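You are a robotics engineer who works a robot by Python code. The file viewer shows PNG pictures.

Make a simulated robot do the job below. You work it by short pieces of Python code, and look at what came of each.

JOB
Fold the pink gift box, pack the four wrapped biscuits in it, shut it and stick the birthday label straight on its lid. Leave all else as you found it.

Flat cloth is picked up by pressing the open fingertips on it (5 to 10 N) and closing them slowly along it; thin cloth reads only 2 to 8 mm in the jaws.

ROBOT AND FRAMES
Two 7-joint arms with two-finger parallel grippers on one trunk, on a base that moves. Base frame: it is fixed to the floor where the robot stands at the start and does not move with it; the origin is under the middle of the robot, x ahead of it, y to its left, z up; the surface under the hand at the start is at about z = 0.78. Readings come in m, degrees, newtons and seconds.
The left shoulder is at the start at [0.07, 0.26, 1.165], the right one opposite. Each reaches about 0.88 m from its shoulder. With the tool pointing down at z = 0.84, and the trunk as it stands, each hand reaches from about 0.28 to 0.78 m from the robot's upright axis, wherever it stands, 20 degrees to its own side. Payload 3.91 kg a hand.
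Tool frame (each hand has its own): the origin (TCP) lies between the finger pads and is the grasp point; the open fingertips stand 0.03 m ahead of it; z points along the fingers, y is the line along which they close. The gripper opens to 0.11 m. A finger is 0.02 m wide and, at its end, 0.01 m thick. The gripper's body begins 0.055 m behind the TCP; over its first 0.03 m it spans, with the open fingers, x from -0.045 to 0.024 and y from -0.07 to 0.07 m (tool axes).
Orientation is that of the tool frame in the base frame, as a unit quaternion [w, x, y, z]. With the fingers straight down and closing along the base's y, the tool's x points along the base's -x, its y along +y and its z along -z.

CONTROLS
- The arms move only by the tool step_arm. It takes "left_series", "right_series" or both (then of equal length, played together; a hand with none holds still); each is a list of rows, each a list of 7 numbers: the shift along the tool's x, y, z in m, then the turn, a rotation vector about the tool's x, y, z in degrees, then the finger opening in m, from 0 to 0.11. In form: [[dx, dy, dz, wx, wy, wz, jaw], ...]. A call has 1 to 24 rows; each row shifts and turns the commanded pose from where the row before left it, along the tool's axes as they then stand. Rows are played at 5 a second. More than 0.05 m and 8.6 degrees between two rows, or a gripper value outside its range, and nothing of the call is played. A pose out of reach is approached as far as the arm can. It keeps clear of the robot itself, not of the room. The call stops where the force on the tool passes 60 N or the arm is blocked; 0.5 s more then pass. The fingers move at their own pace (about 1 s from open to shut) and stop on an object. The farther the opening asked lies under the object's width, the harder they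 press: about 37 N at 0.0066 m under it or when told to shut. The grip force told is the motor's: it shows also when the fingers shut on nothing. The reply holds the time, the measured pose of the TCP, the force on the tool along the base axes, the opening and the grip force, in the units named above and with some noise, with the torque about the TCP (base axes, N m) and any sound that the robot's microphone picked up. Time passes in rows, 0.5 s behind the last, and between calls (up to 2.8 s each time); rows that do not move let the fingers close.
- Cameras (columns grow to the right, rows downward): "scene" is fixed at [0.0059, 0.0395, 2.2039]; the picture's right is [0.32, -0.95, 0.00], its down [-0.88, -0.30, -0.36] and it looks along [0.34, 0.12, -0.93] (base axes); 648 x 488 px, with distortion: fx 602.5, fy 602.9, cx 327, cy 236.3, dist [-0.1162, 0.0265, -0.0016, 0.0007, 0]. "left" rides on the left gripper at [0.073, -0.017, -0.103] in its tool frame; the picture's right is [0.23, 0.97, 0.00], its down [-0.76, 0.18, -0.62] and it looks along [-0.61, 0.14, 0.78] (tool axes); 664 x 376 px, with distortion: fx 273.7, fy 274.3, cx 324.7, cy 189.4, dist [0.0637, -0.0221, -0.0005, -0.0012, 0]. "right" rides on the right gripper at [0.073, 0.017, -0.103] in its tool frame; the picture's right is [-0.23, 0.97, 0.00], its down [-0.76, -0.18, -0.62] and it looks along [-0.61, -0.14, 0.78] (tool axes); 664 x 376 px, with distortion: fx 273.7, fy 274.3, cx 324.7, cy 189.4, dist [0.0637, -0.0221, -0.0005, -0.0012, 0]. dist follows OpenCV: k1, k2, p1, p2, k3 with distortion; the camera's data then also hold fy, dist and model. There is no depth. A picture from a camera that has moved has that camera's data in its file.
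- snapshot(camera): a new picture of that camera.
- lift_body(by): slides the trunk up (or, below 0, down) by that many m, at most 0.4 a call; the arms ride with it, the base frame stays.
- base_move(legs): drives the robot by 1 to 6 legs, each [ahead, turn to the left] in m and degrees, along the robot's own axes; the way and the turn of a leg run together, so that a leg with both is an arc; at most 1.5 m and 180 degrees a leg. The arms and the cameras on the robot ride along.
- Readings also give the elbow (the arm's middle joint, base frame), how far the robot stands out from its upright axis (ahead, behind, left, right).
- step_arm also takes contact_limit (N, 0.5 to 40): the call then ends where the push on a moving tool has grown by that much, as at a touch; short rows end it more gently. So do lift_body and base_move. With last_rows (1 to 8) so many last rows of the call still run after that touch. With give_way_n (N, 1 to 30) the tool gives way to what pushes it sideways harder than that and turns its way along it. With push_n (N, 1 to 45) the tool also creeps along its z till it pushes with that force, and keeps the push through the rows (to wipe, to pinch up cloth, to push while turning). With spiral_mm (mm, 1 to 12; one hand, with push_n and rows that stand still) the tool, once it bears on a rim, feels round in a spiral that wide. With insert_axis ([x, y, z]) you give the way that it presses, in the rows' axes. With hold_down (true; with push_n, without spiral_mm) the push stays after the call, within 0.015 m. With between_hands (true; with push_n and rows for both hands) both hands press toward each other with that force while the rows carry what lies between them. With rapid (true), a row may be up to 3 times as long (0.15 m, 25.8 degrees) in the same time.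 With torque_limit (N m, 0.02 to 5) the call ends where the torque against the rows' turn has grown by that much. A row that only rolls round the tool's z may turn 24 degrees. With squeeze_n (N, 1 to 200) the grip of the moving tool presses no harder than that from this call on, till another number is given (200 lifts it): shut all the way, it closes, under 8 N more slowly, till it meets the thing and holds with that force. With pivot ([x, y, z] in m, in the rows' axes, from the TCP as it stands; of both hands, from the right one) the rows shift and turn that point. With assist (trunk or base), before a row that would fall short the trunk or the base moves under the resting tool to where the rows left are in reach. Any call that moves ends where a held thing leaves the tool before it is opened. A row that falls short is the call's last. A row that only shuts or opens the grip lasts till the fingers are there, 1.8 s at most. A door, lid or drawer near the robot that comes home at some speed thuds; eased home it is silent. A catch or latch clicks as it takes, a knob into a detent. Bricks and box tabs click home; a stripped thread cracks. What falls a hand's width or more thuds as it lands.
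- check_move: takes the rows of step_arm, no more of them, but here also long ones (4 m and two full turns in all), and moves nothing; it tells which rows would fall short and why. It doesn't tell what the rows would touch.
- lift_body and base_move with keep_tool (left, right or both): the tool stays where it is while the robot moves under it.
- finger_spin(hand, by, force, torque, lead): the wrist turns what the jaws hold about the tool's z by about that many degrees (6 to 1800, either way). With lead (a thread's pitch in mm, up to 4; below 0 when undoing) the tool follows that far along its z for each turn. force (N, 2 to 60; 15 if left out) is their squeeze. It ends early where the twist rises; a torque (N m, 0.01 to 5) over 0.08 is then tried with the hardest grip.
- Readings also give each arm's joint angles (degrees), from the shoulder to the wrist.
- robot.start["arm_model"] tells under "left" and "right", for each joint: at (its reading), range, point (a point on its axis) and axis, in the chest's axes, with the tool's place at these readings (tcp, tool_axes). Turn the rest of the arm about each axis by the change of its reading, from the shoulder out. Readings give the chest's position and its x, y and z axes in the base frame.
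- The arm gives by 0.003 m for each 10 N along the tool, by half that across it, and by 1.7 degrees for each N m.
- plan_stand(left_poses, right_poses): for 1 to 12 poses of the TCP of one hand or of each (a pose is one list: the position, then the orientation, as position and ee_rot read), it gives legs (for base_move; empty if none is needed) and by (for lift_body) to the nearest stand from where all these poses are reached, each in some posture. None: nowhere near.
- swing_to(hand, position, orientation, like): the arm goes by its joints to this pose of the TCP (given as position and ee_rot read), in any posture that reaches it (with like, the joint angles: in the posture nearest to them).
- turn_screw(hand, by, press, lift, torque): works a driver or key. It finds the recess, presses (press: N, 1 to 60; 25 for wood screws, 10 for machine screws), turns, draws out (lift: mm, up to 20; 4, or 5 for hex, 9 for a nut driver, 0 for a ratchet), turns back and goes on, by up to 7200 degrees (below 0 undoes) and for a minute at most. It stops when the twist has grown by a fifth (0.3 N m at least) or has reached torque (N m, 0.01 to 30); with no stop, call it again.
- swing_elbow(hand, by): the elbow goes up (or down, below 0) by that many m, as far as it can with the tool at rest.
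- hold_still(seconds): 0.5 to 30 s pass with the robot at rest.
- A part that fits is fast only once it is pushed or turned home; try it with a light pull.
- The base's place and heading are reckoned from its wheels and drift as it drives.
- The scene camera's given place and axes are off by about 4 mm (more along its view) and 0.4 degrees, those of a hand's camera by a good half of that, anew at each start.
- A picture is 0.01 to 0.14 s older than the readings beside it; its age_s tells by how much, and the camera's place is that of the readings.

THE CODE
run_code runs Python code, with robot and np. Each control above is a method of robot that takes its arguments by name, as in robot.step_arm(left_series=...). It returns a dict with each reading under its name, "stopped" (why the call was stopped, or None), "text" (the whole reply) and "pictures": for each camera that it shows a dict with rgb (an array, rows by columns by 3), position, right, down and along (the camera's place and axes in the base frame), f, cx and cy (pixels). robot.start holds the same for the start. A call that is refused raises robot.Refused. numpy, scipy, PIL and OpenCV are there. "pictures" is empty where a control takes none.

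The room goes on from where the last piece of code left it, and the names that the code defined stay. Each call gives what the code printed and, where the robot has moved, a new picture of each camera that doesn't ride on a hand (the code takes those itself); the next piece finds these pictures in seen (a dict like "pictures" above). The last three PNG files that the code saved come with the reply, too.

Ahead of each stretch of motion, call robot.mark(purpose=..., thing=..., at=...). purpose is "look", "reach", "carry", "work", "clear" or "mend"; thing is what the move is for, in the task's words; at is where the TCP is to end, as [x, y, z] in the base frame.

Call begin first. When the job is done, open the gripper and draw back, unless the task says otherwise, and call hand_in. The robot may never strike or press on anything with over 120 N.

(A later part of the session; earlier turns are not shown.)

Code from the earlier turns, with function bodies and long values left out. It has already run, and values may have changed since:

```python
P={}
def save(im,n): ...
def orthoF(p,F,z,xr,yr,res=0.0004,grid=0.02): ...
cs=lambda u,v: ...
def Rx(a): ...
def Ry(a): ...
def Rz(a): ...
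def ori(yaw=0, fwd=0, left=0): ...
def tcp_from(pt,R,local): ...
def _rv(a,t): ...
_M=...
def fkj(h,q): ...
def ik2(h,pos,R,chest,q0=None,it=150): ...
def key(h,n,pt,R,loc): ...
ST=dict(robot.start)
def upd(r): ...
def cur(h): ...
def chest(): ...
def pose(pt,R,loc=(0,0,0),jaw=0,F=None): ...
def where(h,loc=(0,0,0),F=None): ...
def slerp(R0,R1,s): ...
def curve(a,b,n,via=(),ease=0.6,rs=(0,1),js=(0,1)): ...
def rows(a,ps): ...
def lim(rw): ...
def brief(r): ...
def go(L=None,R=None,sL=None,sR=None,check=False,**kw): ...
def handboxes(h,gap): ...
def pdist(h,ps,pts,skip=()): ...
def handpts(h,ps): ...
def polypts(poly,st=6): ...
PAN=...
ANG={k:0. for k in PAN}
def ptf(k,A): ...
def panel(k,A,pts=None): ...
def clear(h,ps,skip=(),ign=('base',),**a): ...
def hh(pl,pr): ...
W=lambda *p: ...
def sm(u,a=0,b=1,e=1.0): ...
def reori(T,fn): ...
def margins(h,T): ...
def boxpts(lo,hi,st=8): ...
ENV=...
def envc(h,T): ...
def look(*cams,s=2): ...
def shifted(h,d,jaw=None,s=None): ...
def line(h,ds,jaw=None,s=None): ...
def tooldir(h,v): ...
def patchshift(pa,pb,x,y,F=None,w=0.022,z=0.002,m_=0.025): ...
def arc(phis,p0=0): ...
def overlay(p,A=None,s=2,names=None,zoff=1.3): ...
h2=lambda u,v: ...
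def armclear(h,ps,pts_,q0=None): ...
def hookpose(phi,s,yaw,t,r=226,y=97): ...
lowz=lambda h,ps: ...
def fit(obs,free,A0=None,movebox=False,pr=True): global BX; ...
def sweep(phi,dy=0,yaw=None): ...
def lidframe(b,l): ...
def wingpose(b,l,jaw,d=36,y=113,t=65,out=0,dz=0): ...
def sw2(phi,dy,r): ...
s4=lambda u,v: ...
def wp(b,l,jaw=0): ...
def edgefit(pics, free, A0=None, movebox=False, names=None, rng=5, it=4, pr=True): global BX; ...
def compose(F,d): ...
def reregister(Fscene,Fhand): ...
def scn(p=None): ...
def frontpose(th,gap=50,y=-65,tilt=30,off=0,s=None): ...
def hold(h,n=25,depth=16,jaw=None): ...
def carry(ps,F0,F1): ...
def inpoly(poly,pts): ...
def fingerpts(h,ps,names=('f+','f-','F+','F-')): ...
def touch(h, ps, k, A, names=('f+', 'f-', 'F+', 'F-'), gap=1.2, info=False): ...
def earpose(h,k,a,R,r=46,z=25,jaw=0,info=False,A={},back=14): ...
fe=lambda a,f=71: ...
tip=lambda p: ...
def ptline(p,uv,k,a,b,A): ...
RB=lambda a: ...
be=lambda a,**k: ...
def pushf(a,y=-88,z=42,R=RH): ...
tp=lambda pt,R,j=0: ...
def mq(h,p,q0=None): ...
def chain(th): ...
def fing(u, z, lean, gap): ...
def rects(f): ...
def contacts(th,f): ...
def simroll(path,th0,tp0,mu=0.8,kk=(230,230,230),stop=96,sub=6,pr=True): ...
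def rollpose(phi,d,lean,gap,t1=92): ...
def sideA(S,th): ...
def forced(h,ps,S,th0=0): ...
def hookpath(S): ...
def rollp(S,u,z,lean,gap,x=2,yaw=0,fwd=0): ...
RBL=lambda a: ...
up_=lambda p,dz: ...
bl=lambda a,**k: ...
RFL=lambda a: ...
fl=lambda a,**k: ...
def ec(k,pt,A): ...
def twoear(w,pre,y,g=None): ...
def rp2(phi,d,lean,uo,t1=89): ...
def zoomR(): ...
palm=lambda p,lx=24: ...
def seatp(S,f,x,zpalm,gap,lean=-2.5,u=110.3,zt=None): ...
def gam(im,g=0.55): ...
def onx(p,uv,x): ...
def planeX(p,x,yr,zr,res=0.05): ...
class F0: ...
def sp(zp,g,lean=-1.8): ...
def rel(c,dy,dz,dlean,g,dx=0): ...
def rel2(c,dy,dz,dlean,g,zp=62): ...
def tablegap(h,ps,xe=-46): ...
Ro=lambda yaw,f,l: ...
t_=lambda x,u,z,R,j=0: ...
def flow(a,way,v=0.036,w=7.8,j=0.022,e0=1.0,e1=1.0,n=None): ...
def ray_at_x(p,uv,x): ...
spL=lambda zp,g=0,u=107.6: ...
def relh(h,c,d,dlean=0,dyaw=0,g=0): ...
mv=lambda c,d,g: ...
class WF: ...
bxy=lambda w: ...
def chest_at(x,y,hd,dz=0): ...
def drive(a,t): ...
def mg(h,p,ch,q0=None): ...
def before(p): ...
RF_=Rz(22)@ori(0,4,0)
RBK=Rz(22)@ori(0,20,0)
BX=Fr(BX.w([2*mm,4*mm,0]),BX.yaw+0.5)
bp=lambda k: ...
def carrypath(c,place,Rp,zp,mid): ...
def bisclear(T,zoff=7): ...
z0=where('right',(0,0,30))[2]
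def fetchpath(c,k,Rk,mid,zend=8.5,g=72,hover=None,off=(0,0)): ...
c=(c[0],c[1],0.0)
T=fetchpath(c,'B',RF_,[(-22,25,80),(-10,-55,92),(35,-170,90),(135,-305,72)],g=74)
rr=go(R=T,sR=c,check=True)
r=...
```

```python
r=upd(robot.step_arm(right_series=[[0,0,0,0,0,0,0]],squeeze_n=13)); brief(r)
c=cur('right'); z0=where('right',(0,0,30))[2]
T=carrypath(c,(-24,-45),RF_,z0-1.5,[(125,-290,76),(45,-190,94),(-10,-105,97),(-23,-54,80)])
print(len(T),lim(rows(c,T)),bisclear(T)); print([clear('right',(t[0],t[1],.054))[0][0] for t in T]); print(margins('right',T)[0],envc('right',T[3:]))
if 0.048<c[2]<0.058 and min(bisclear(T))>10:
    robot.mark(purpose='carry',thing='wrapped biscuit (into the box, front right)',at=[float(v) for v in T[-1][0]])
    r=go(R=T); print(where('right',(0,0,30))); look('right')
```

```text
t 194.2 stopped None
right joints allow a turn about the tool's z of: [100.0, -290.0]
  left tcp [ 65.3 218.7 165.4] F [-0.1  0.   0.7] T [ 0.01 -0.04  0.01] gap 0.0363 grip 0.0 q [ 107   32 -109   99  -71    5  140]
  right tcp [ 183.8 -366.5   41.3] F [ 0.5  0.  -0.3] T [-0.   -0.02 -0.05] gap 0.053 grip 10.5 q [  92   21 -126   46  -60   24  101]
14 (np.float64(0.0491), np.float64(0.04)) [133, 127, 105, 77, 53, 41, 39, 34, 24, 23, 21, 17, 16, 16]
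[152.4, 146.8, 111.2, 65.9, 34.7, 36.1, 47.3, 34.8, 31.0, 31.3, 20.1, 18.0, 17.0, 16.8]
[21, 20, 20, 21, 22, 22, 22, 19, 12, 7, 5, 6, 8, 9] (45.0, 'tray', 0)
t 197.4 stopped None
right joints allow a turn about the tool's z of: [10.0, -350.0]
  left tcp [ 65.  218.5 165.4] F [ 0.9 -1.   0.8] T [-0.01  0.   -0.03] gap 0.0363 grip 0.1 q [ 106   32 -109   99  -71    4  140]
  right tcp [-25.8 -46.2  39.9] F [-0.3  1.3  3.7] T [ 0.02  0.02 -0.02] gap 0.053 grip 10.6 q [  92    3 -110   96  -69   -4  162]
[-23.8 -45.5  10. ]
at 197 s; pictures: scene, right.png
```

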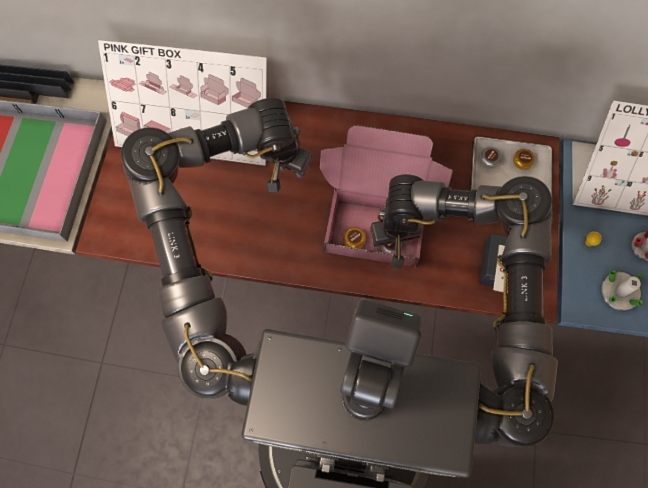

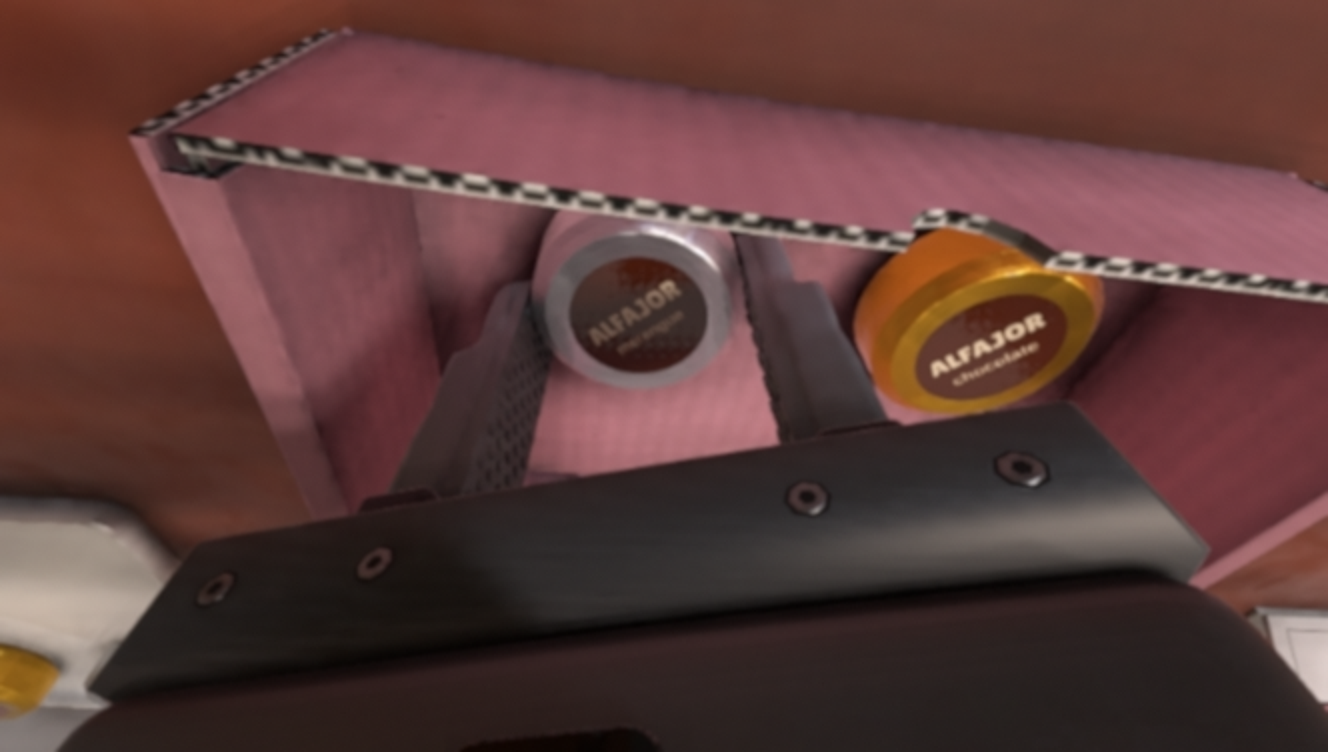

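```python
RC=Rz(40)@ori(0,20,0)
c=cur('right'); c=(c[0]-np.array([0,0,.001]),c[1],0.0)
T=fetchpath(c,'C',RC,[(-22,-54,80),(-5,-118,92),(62,-222,90),(175,-278,72)],g=64,zend=9.5,hover=True,off=(0.6,-0.8))
print(len(T),lim(rows(c,T))); print([clear('right',t)[0][0] for t in T]); print(margins('right',T)[0],envc('right',T[:-3]))
rr=go(R=T,sR=c,check=True)
if 'short' not in rr['text']:
    robot.mark(purpose='reach',thing='wrapped biscuit (far left on the tray)',at=[float(v) for v in tp([*bp('C'),9.5],RC)[0]])
    r=go(R=T,sR=c); print(where('right',(0,0,30)),tip(T[-1]),bp('C')); look('right')
    save(orthoF(P['right'],BX,0.027,(0.20,0.34),(-0.41,-0.21),res=0.0002,grid=0.01),'a.png')
```

```text
16 (np.float64(0.0449), np.float64(4.86))
[11.8, 11.8, 12.1, 14.9, 18.1, 32.5, 25.2, 41.1, 63.1, 60.2, 56.1, 58.5, 74.0, 96.9, 111.2, 115.6]
[9, 9, 8, 7, 9, 15, 22, 27, 27, 28, 29, 31, 31, 32, 31, 31] (35.8, 'tray', 12)
right_series 16 (np.float64(0.0449), np.float64(4.86))
every row is in reach
t 201.4 stopped None
right joints allow a turn about the tool's z of: [120.0, -280.0]
  left tcp [ 65.2 218.4 165.5] F [-0.2 -0.2 -0.5] T [-0.01  0.   -0.01] gap 0.0363 grip 0.0 q [ 106   32 -109   99  -71    4  140]
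  right tcp [ 247.7 -290.1   73.3] F [-0.8  0.7  0. ] T [ 0.01 -0.02 -0.02] gap 0.0641 grip 0.0 q [  90   18 -117   40  -51   24   84]
[ 255.6 -283.5   45.1] [ 254. -282.   43.] [ 263.12238149 -273.6065649 ]
at 201 s; pictures: scene, right.png, a.png
```

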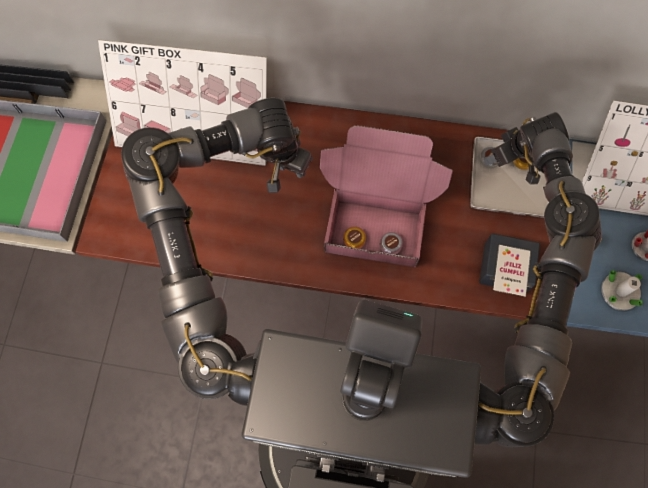

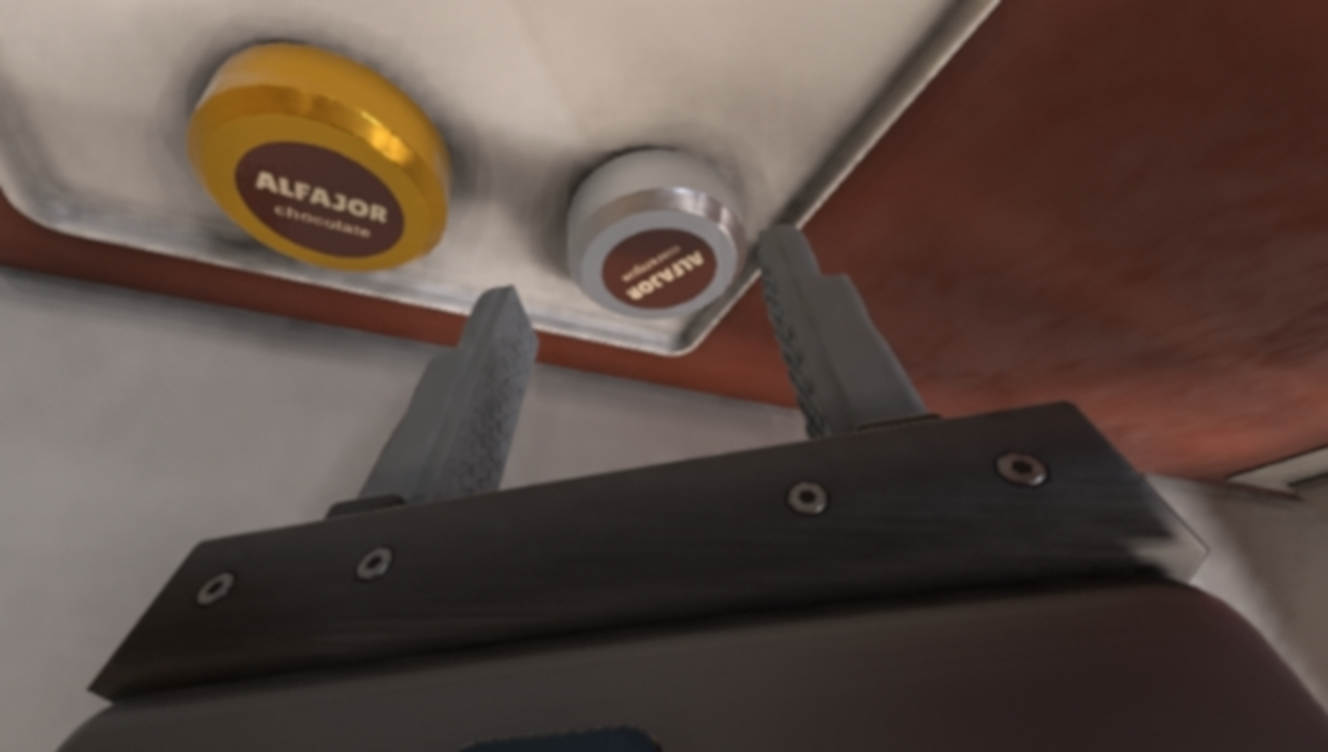

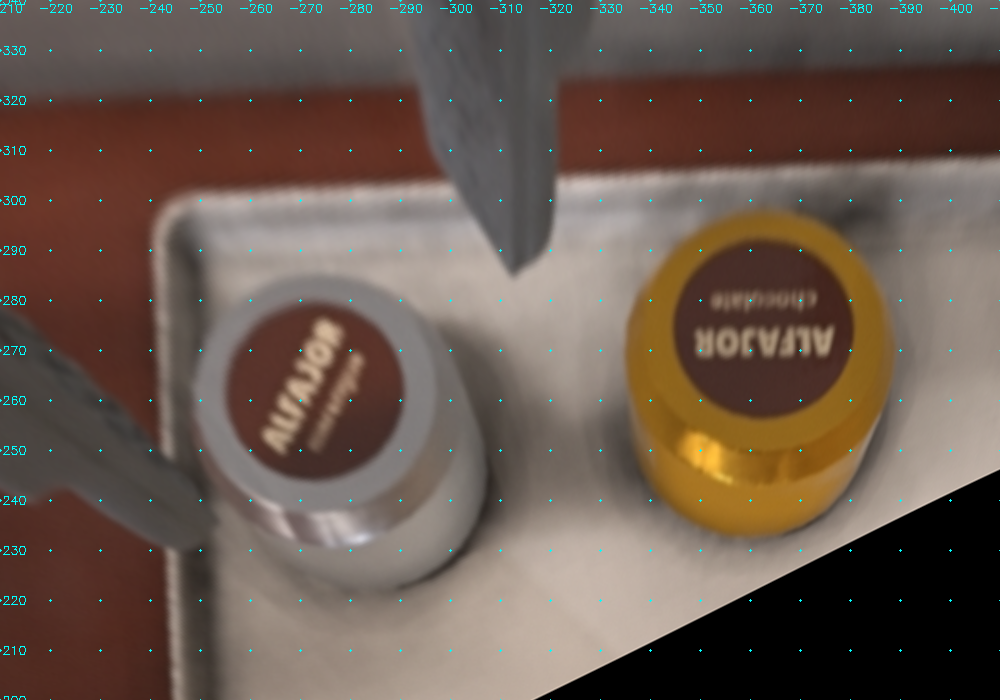

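```python
c=cur('right'); e=np.array([262.6+1.9,-273.3+0.3,10.5])
T=flow(c,[tp(e,RC,64)],n=3,e0=1,e1=1.5)
r=go(R=T); print(where('right',(0,0,30)))
ok=abs(ST['right_wrist_force'][2])<4
if ok:
    r=upd(robot.step_arm(right_series=[[0,0,0,0,0,0,0]],squeeze_n=13)); brief(r)
    c=cur('right'); z0=where('right',(0,0,30))[2]
    def carrypath2(c,place,Rp,zp,mid):
        R0=BX.R.T@c[1]; t0=BX.l(c[0]+c[1][:,2]*.03)*1000; n=len(mid)
        way=[tp([t0[0]-5,t0[1]-1,t0[2]+28],R0,0)]+[tp(m,slerp(R0,Rp,(i+1)/n),0) for i,m in enumerate(mid)]
        way+=[tp([place[0],place[1],zp+32],Rp,0),tp([*place,zp],Rp,0)]
        return flow((c[0],c[1],0),way,v=0.044,e0=2,e1=2.5)
    T=carrypath2(c,(38,45),RBK,z0-1.2,[(170,-268,72),(70,-215,92),(20,-110,96),(28,5,86)])
    print(len(T),lim(rows(c,T)),bisclear(T,8)); print([clear('right',(t[0],t[1],.054))[0] for t in T]); print(margins('right',T)[0],envc('right',T[3:]),min(hh(cur('left'),t)[0] for t in T))
    rr=go(R=T,check=True)
```

```text
t 202.6 stopped None
right joints allow a turn about the tool's z of: [100.0, -280.0]
  left tcp [ 65.4 218.5 165.3] F [ 0.6 -0.6  0.3] T [-0.   -0.02  0.01] gap 0.0363 grip 0.2 q [ 106   32 -109   99  -71    4  140]
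  right tcp [ 254.9 -278.6   38.5] F [-0.2  0.8  0.1] T [ 0.02 -0.02 -0.01] gap 0.0641 grip 0.1 q [  86   12 -122   30  -47   29   85]
[ 262.8 -272.    10.3]
t 204.2 stopped None
right joints allow a turn about the tool's z of: [100.0, -280.0]
  left tcp [ 65.2 218.7 165.3] F [0.9 0.6 0.4] T [-0.   -0.02 -0.02] gap 0.0363 grip 0.0 q [ 106   32 -109   99  -71    4  140]
  right tcp [ 254.9 -279.2   39.7] F [-0.3  1.2  0. ] T [0.02 0.03 0.01] gap 0.0529 grip 10.7 q [  86   12 -122   30  -47   30   84]
16 (np.float64(0.0463), np.float64(2.0)) [188, 173, 140, 108, 80, 53, 40, 32, 22, 22, 30, 25, 15, 7, 6, 6]
[(113.5, 'body', 'wingR'), (107.6, 'body', 'wingR'), (82.2, 'body', 'wingR'), (55.3, 'body', 'wingR'), (45.4, 'body', 'wingR'), (54.2, 'F+', 'wingR'), (48.3, 'f+', 'wingR'), (43.8, 'f+', 'sideR'), (27.3, 'f+', 'sideR'), (30.6, 'f-', 'sideR'), (28.9, 'f-', 'topR'), (35.9, 'f-', 'lid'), (25.6, 'f-', 'lid'), (13.8, 'f-', 'back'), (13.0, 'f-', 'back'), (12.4, 'f-', 'back')]
[27, 31, 30, 30, 29, 28, 28, 27, 17, 11, 8, 6, 7, 12, 14, 15] (39.5, 'tray', 0) 66.5
right_series 16 (np.float64(0.0463), np.float64(2.0))
every row is in reach
at 204 s; pictures: scene
```

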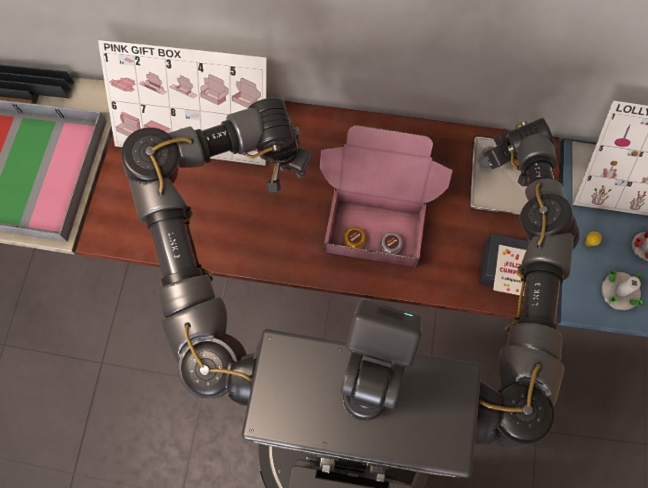

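```python
T=carrypath2(c,(36.5,45),RBK,z0-1.2,[(170,-268,72),(70,-215,92),(20,-110,96),(28,5,86)])
robot.mark(purpose='carry',thing='wrapped biscuit (into the box, back left)',at=[float(v) for v in T[-1][0]])
r=go(R=T); print(where('right',(0,0,30))); look('right')
```

```text
t 207.9 stopped None
right joints allow a turn about the tool's z of: [20.0, -350.0]
  left tcp [ 65.1 218.8 165.5] F [-0.9  0.6  0.4] T [-0.01 -0.02  0.  ] gap 0.0363 grip 0.1 q [ 107   32 -109   99  -71    5  140]
  right tcp [29.  41.8 37.9] F [-0.2 -1.4  1.3] T [ 0.04 -0.03 -0.05] gap 0.053 grip 10.7 q [  88   -5 -106   84  -66  -19  157]
[38.6 45.6  9.7]
at 208 s; pictures: scene, right.png
```

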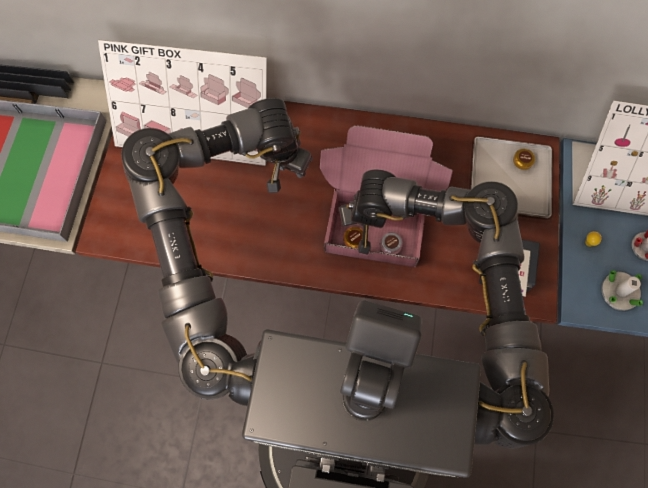

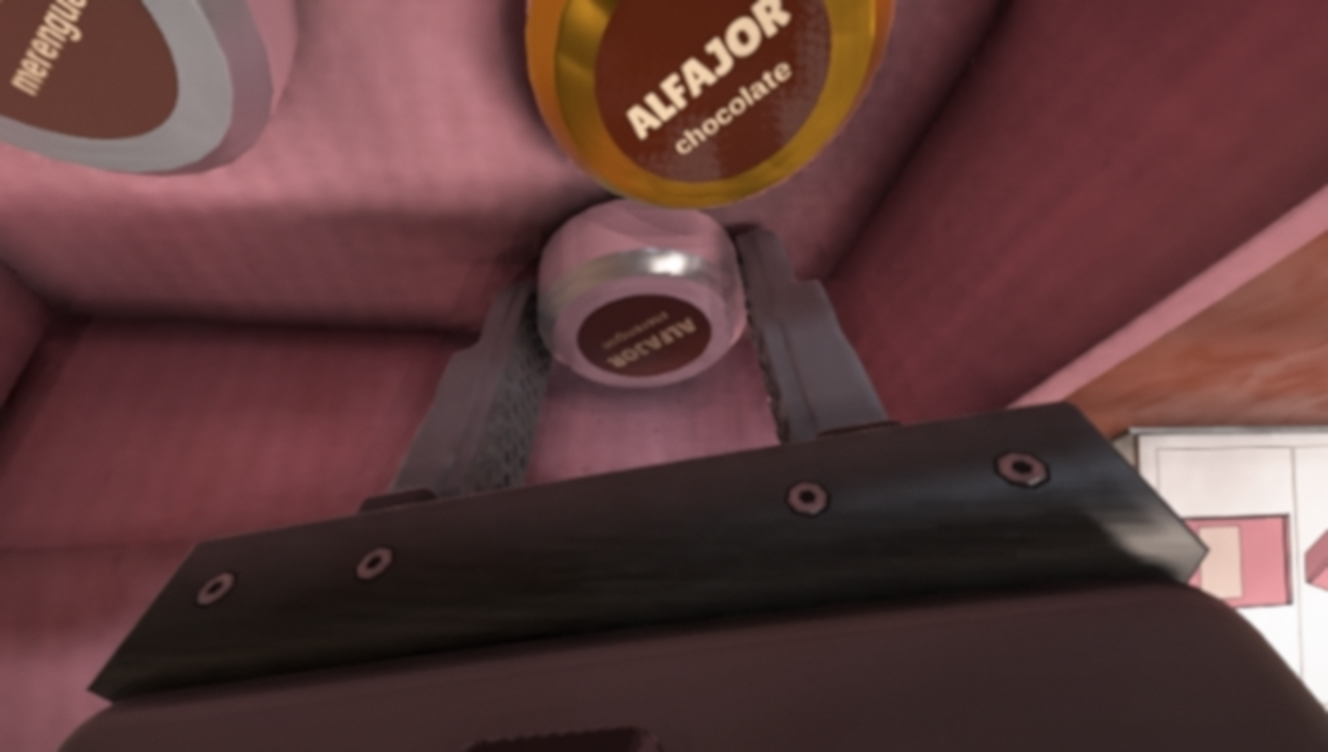

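```python
c=cur('right'); c=(c[0],c[1],0.0)
T=fetchpath(c,'D',RBK,[(20,10,82),(18,-105,92),(72,-225,88),(185,-335,70)],g=74,zend=9.5,off=(1.4,0.6))
print(len(T),lim(rows(c,T))); print([clear('right',t)[0][0] for t in T]); print(margins('right',T)[0],envc('right',T[:-4]))
rr=go(R=T,sR=c,check=True)
if 'short' not in rr['text'] and lim(rows(c,T))[0]<0.05:
    robot.mark(purpose='reach',thing='wrapped biscuit (far right on the tray)',at=[float(v) for v in T[-1][0]])
    r=go(R=T,sR=c); print(where('right',(0,0,30)),tip(T[-1])); look('right')
```

```text
19 (np.float64(0.0467), np.float64(0.06))
[9.8, 9.8, 15.6, 25.2, 37.7, 33.7, 23.5, 28.6, 23.8, 43.9, 48.1, 57.7, 75.0, 103.9, 134.1, 166.1, 184.2, 185.3, 185.1]
[15, 15, 13, 8, 5, 4, 6, 9, 15, 23, 27, 28, 29, 29, 30, 31, 28, 20, 16] (35.1, 'tray', 14)
right_series 19 (np.float64(0.0467), np.float64(0.06))
every row is in reach
t 212.3 stopped None
right joints allow a turn about the tool's z of: [70.0, -290.0]
  left tcp [ 65.4 218.4 165.4] F [-0.   0.7  0.2] T [ 0.01  0.01 -0.01] gap 0.0363 grip 0.1 q [ 107   32 -109   99  -71    5  140]
  right tcp [ 268.3 -366.4   35.8] F [ 1.1 -0.2 -0.2] T [-0.01  0.04 -0.02] gap 0.0738 grip 0.0 q [  84   13 -131   18  -42   37  100]
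[ 277.6 -362.5    7.5] [ 277. -362.   10.]
at 212 s; pictures: scene, right.png
```

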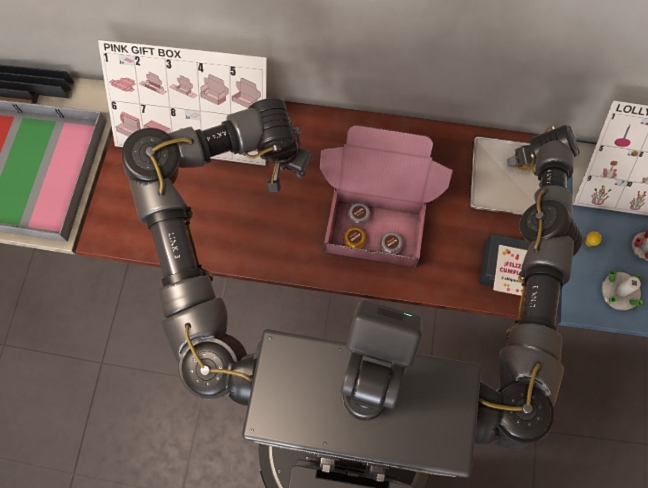

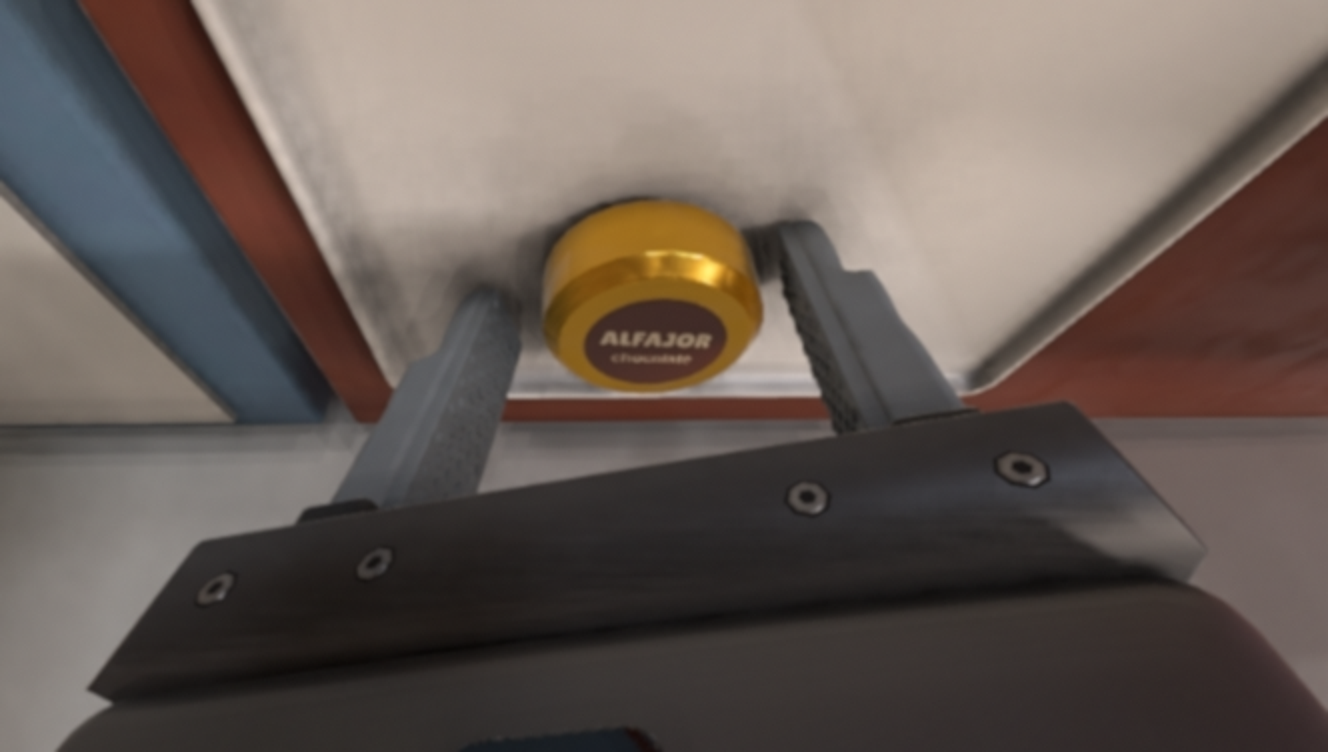

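```python
r=upd(robot.step_arm(right_series=[[0,0,0,0,0,0,0]],squeeze_n=13)); brief(r)
c=cur('right'); z0=where('right',(0,0,30))[2]
T=carrypath2(c,(37.5,-45),RBK,z0-0.8,[(180,-325,72),(78,-232,94),(26,-125,97),(31,-58,84)])
bc=bisclear(T,7)
print(len(T),lim(rows(c,T)),bc); print([clear('right',(t[0],t[1],.054))[0][0] for t in T]); print(margins('right',T)[0],envc('right',T[3:]))
rr=go(R=T,check=True)
if 0.048<c[2]<0.058 and min(bc)>4 and 'short' not in rr['text']:
    robot.mark(purpose='carry',thing='wrapped biscuit (into the box, back right)',at=[float(v) for v in T[-1][0]])
    r=go(R=T); print(where('right',(0,0,30))); look('right')
```

```text
t 214.7 stopped None
right joints allow a turn about the tool's z of: [70.0, -290.0]
  left tcp [ 65.3 218.6 165.4] F [-0.9 -0.2 -0.3] T [-0.01  0.    0.01] gap 0.0363 grip 0.0 q [ 107   32 -109   99  -71    5  140]
  right tcp [ 268.6 -366.    35.4] F [0.3 0.8 0.7] T [0.01 0.04 0.01] gap 0.0533 grip 10.7 q [  84   13 -132   18  -42   37  100]
15 (np.float64(0.0494), np.float64(0.07)) [224, 214, 178, 135, 100, 68, 45, 43, 32, 24, 21, 18, 7, 6, 6]
[185.6, 180.1, 153.8, 119.0, 88.2, 63.2, 58.4, 46.0, 43.4, 28.6, 26.5, 18.0, 14.0, 11.1, 9.9]
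[15, 27, 29, 28, 28, 27, 27, 26, 18, 11, 8, 8, 12, 14, 15] (37.7, 'tray', 0)
right_series 15 (np.float64(0.0494), np.float64(0.07))
every row is in reach
t 218.4 stopped None
right joints allow a turn about the tool's z of: [20.0, -340.0]
  left tcp [ 65.4 218.6 165.6] F [-1.4  0.2 -0.5] T [-0.04  0.01  0.02] gap 0.0363 grip 0.0 q [ 107   32 -109   99  -71    5  140]
  right tcp [ 28.1 -47.1  36.5] F [-0.2  0.1 -0.3] T [-0.01  0.01  0.02] gap 0.0533 grip 11.2 q [  88    8 -106   97  -66  -22  156]
[ 37.5 -43.3   8.3]
at 218 s; pictures: scene, right.png
```

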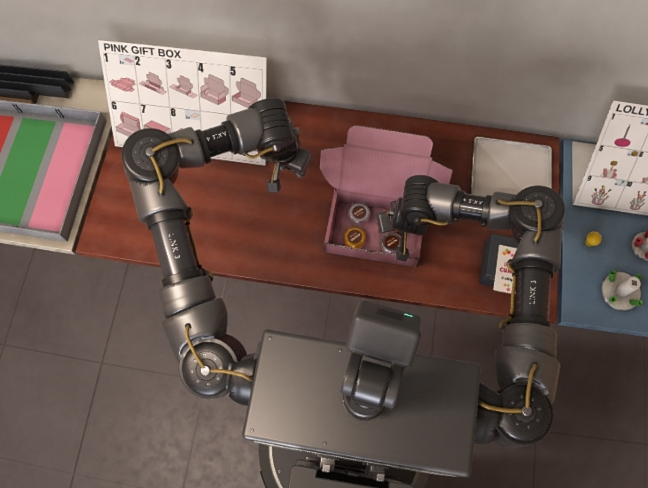

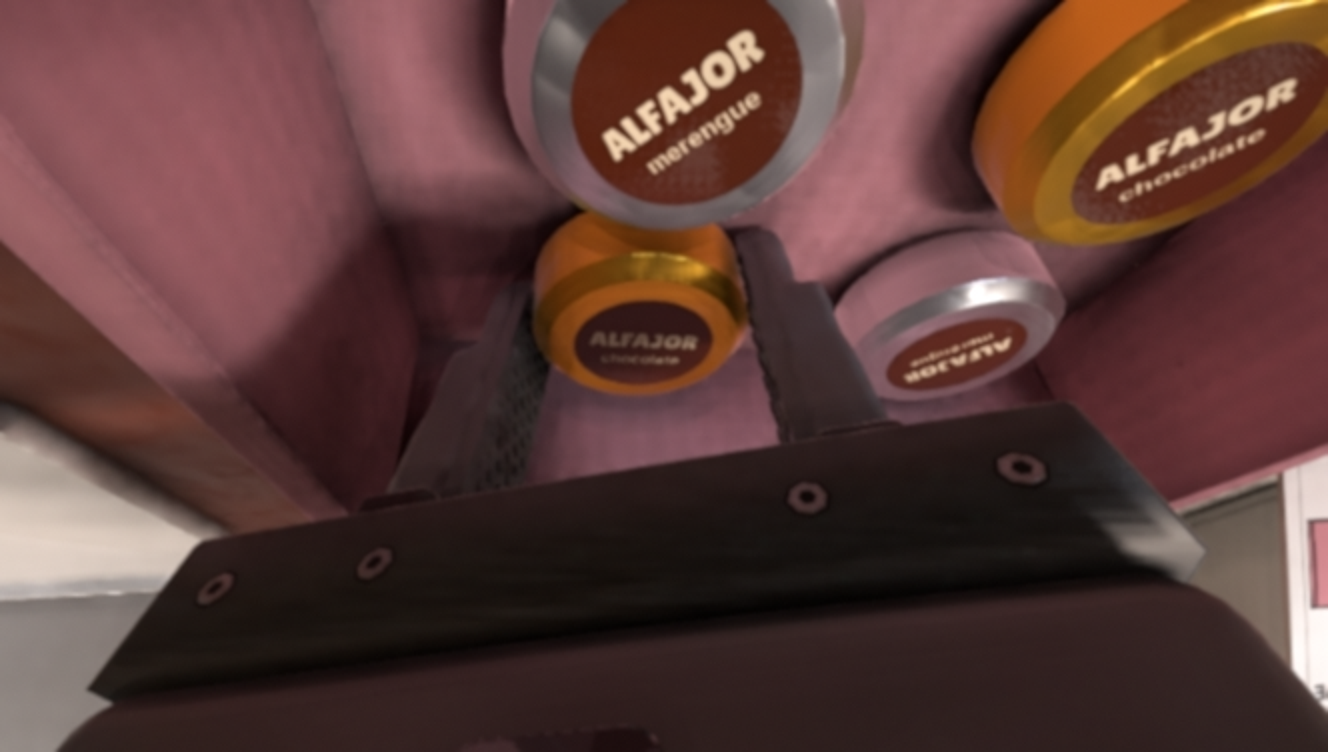

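```python
x0,y0,h0=ST['robot x, y, heading']; C0=chest()
def lidA(lam,w=0,t=0,wR=None): return dict(lid=180-ANG['back']-lam if False else (180-lam)-ANG['back'],wingL=w,wingR=w if wR is None else wR,tuck=t)
print('present lid elevation',180-(ANG['back']+ANG['lid']))
def wpose(S,lam,w,gam=22,st=101,rt=37,gap=0,back=0):
    s=1 if S=='L' else -1; Rk,t=ptf('wing'+S,dict(ANG,**lidA(lam,w))); g=np.radians(gam)
    z=np.array([-np.cos(g),-s*np.sin(g),0]); x=np.array([-np.sin(g),s*np.cos(g),0]); y=np.cross(z,x)
    R=Rk@np.c_[x,y,z]; pt=Rk@(np.array([135+st,s*(102+rt),0])-z*back)+t
    return tp(pt,R,gap)
def lidpt(lam,s,r,y):
    Rk,t=ptf('lid',dict(ANG,**lidA(lam))); return Rk@np.array([135+s,y,r])+t
def tpose(lam,s,r,tau,gap,y=25):
    # lower finger's pad-side tip edge at lid coordinates (s,r)
    R=ori(90,tau,0); sg=np.sign(R[0,1]*-1+R[2,1]*-1)
    return pose(lidpt(lam,s,r,y),R,[0,sg*gap/2,30],gap)
WS=[(116,0),(108,30),(98,60),(85,92),(65,93),(50,93),(38,93)]
TS=[tpose(38,185,-14,45,32),tpose(38,150,34,52,32),tpose(38,128,31,52,32),tpose(18,128,31,70,32),pose([-52,25,66],ori(90,50,0),[0,0,30],0)]
for b,turn in ((0.08,0),(0.12,0),(0.15,0),(0.18,0)):
    ch=chest_at(*drive(-b,turn)); print(b,np.round(drive(-b,turn),3))
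    for gam in (18,26):
        for S,h in (('L','left'),('R','right')):
            q=np.array([100,25,-110,80,-60,10,90.]); o=[]
            for lam,w in WS:
                q,e,m,_=ik2(h,*wpose(S,lam,w,gam)[:2],ch,q0=q,it=100); o.append(int(m) if e<1 else -99)
            print('  ',gam,S,o,q.round(0))
    q=np.array([80,25,-100,90,-50,-50,90.]); o=[]
    for p in TS:
        q,e,m,_=ik2('right',p[0],p[1],ch,q0=q,it=100); o.append(int(m) if e<1 else -99)
    print('   tuck',o,q.round(0),'stop',[mg('left',tp([86,35,50],Rz(-25)@ori(0,f,0)),ch) for f in (0,8)])
print(_M['right'][5])
```

```text
present lid elevation 116.5
0.08 [-2.0e-02 -1.0e-03  8.7e+00]
   18 L [-99, -99, -99, -99, -99, -99, -99] [ -91.  -48. -172.  -23.  -53.  140.  197.]
   18 R [-99, -99, -99, -99, -99, -99, -99] [ -91.  -48. -172.  -23.  -53.  140.  197.]
   26 L [-99, 16, 29, -4, -99, -99, -99] [ 115.  -48. -148.  126.  -37.  104.   -3.]
   26 R [-99, 21, 28, -9, -99, -99, -99] [  92.  -38. -166.  113. -108.  -45.  197.]
   tuck [5, -1, 0, -16, 0] [ 101.  -24. -127.  101.  -80.  -37.  134.] stop [3, 18]
0.12 [-6.0e-02 -7.0e-03  8.7e+00]
   18 L [-99, -13, 24, 8, -10, -99, -99] [  94.  -10. -143.  112. -108.  -66.  197.]
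   18 R [-99, -11, 24, 5, -16, -99, -99] [  93.  -14. -138.  108. -109.  -61.  197.]
   26 L [-99, 0, 28, 4, -16, -99, -99] [  92.  -27. -166.  109. -109.  -59.  197.]
   26 R [-99, 5, 28, 0, -24, -99, -99] [  92.  -27. -156.  105. -109.  -56.  197.]
   tuck [8, 2, 4, -10, 4] [  98.  -19. -124.   94.  -76.  -40.  121.] stop [-99, 6]
0.15 [-0.09  -0.012  8.7  ]
   18 L [-99, -99, 17, 14, 0, -7, 29] [  81.   24. -112.  113.  -27.  -86.  140.]
   18 R [-99, -99, 18, 10, -6, -23, -99] [  86.   -3. -120.  100. -109.  -73.  197.]
   26 L [-99, -99, 28, 10, -3, 30, 16] [  89.   15. -130.  111.  -22.  -92.  153.]
   26 R [-99, -8, 28, 7, -11, -99, -99] [  90.  -17. -145.   97. -109.  -66.  197.]
   tuck [9, 5, 7, -4, 7] [  96.  -15. -121.   88.  -73.  -42.  110.] stop [-99, -21]
0.18 [-0.119 -0.016  8.7  ]
   18 L [-99, -99, 3, 19, 8, 11, 30] [  84.   24. -116.  108.  -14.  -80.  130.]
   18 R [-99, -99, 4, 16, 2, -1, 29] [  76.   19. -103.  104.  -27.  -85.  133.]
   26 L [-99, -99, 26, 16, 8, 36, 12] [  92.   14. -135.  106.  -15.  -87.  151.]
   26 R [-99, -99, 26, 13, 1, 30, 24] [  85.   13. -123.  103.  -17.  -90.  141.]
   tuck [11, 8, 10, 0, 11] [  92.  -12. -115.   82.  -70.  -44.   98.] stop [-99, -99]
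[[ -66.  170.]
 [ -23.  147.]
 [-147.  147.]
 [   2.  144.]
 [ -84.   84.]
 [-115.  115.]
 [-172.  172.]]
at 218 s; pictures: none, as the robot has not moved
```

```python
import inspect
look('scene','left','right')
from PIL import Image
for c in ['scene','left','right']:
    im=Image.fromarray(P[c]['rgb']); im=im.resize((im.width*2,im.height*2),Image.LANCZOS); im.save(f'/tmp/{c}.png')
```

```text
at 218 s; pictures: scene.png, left.png, right.png
```

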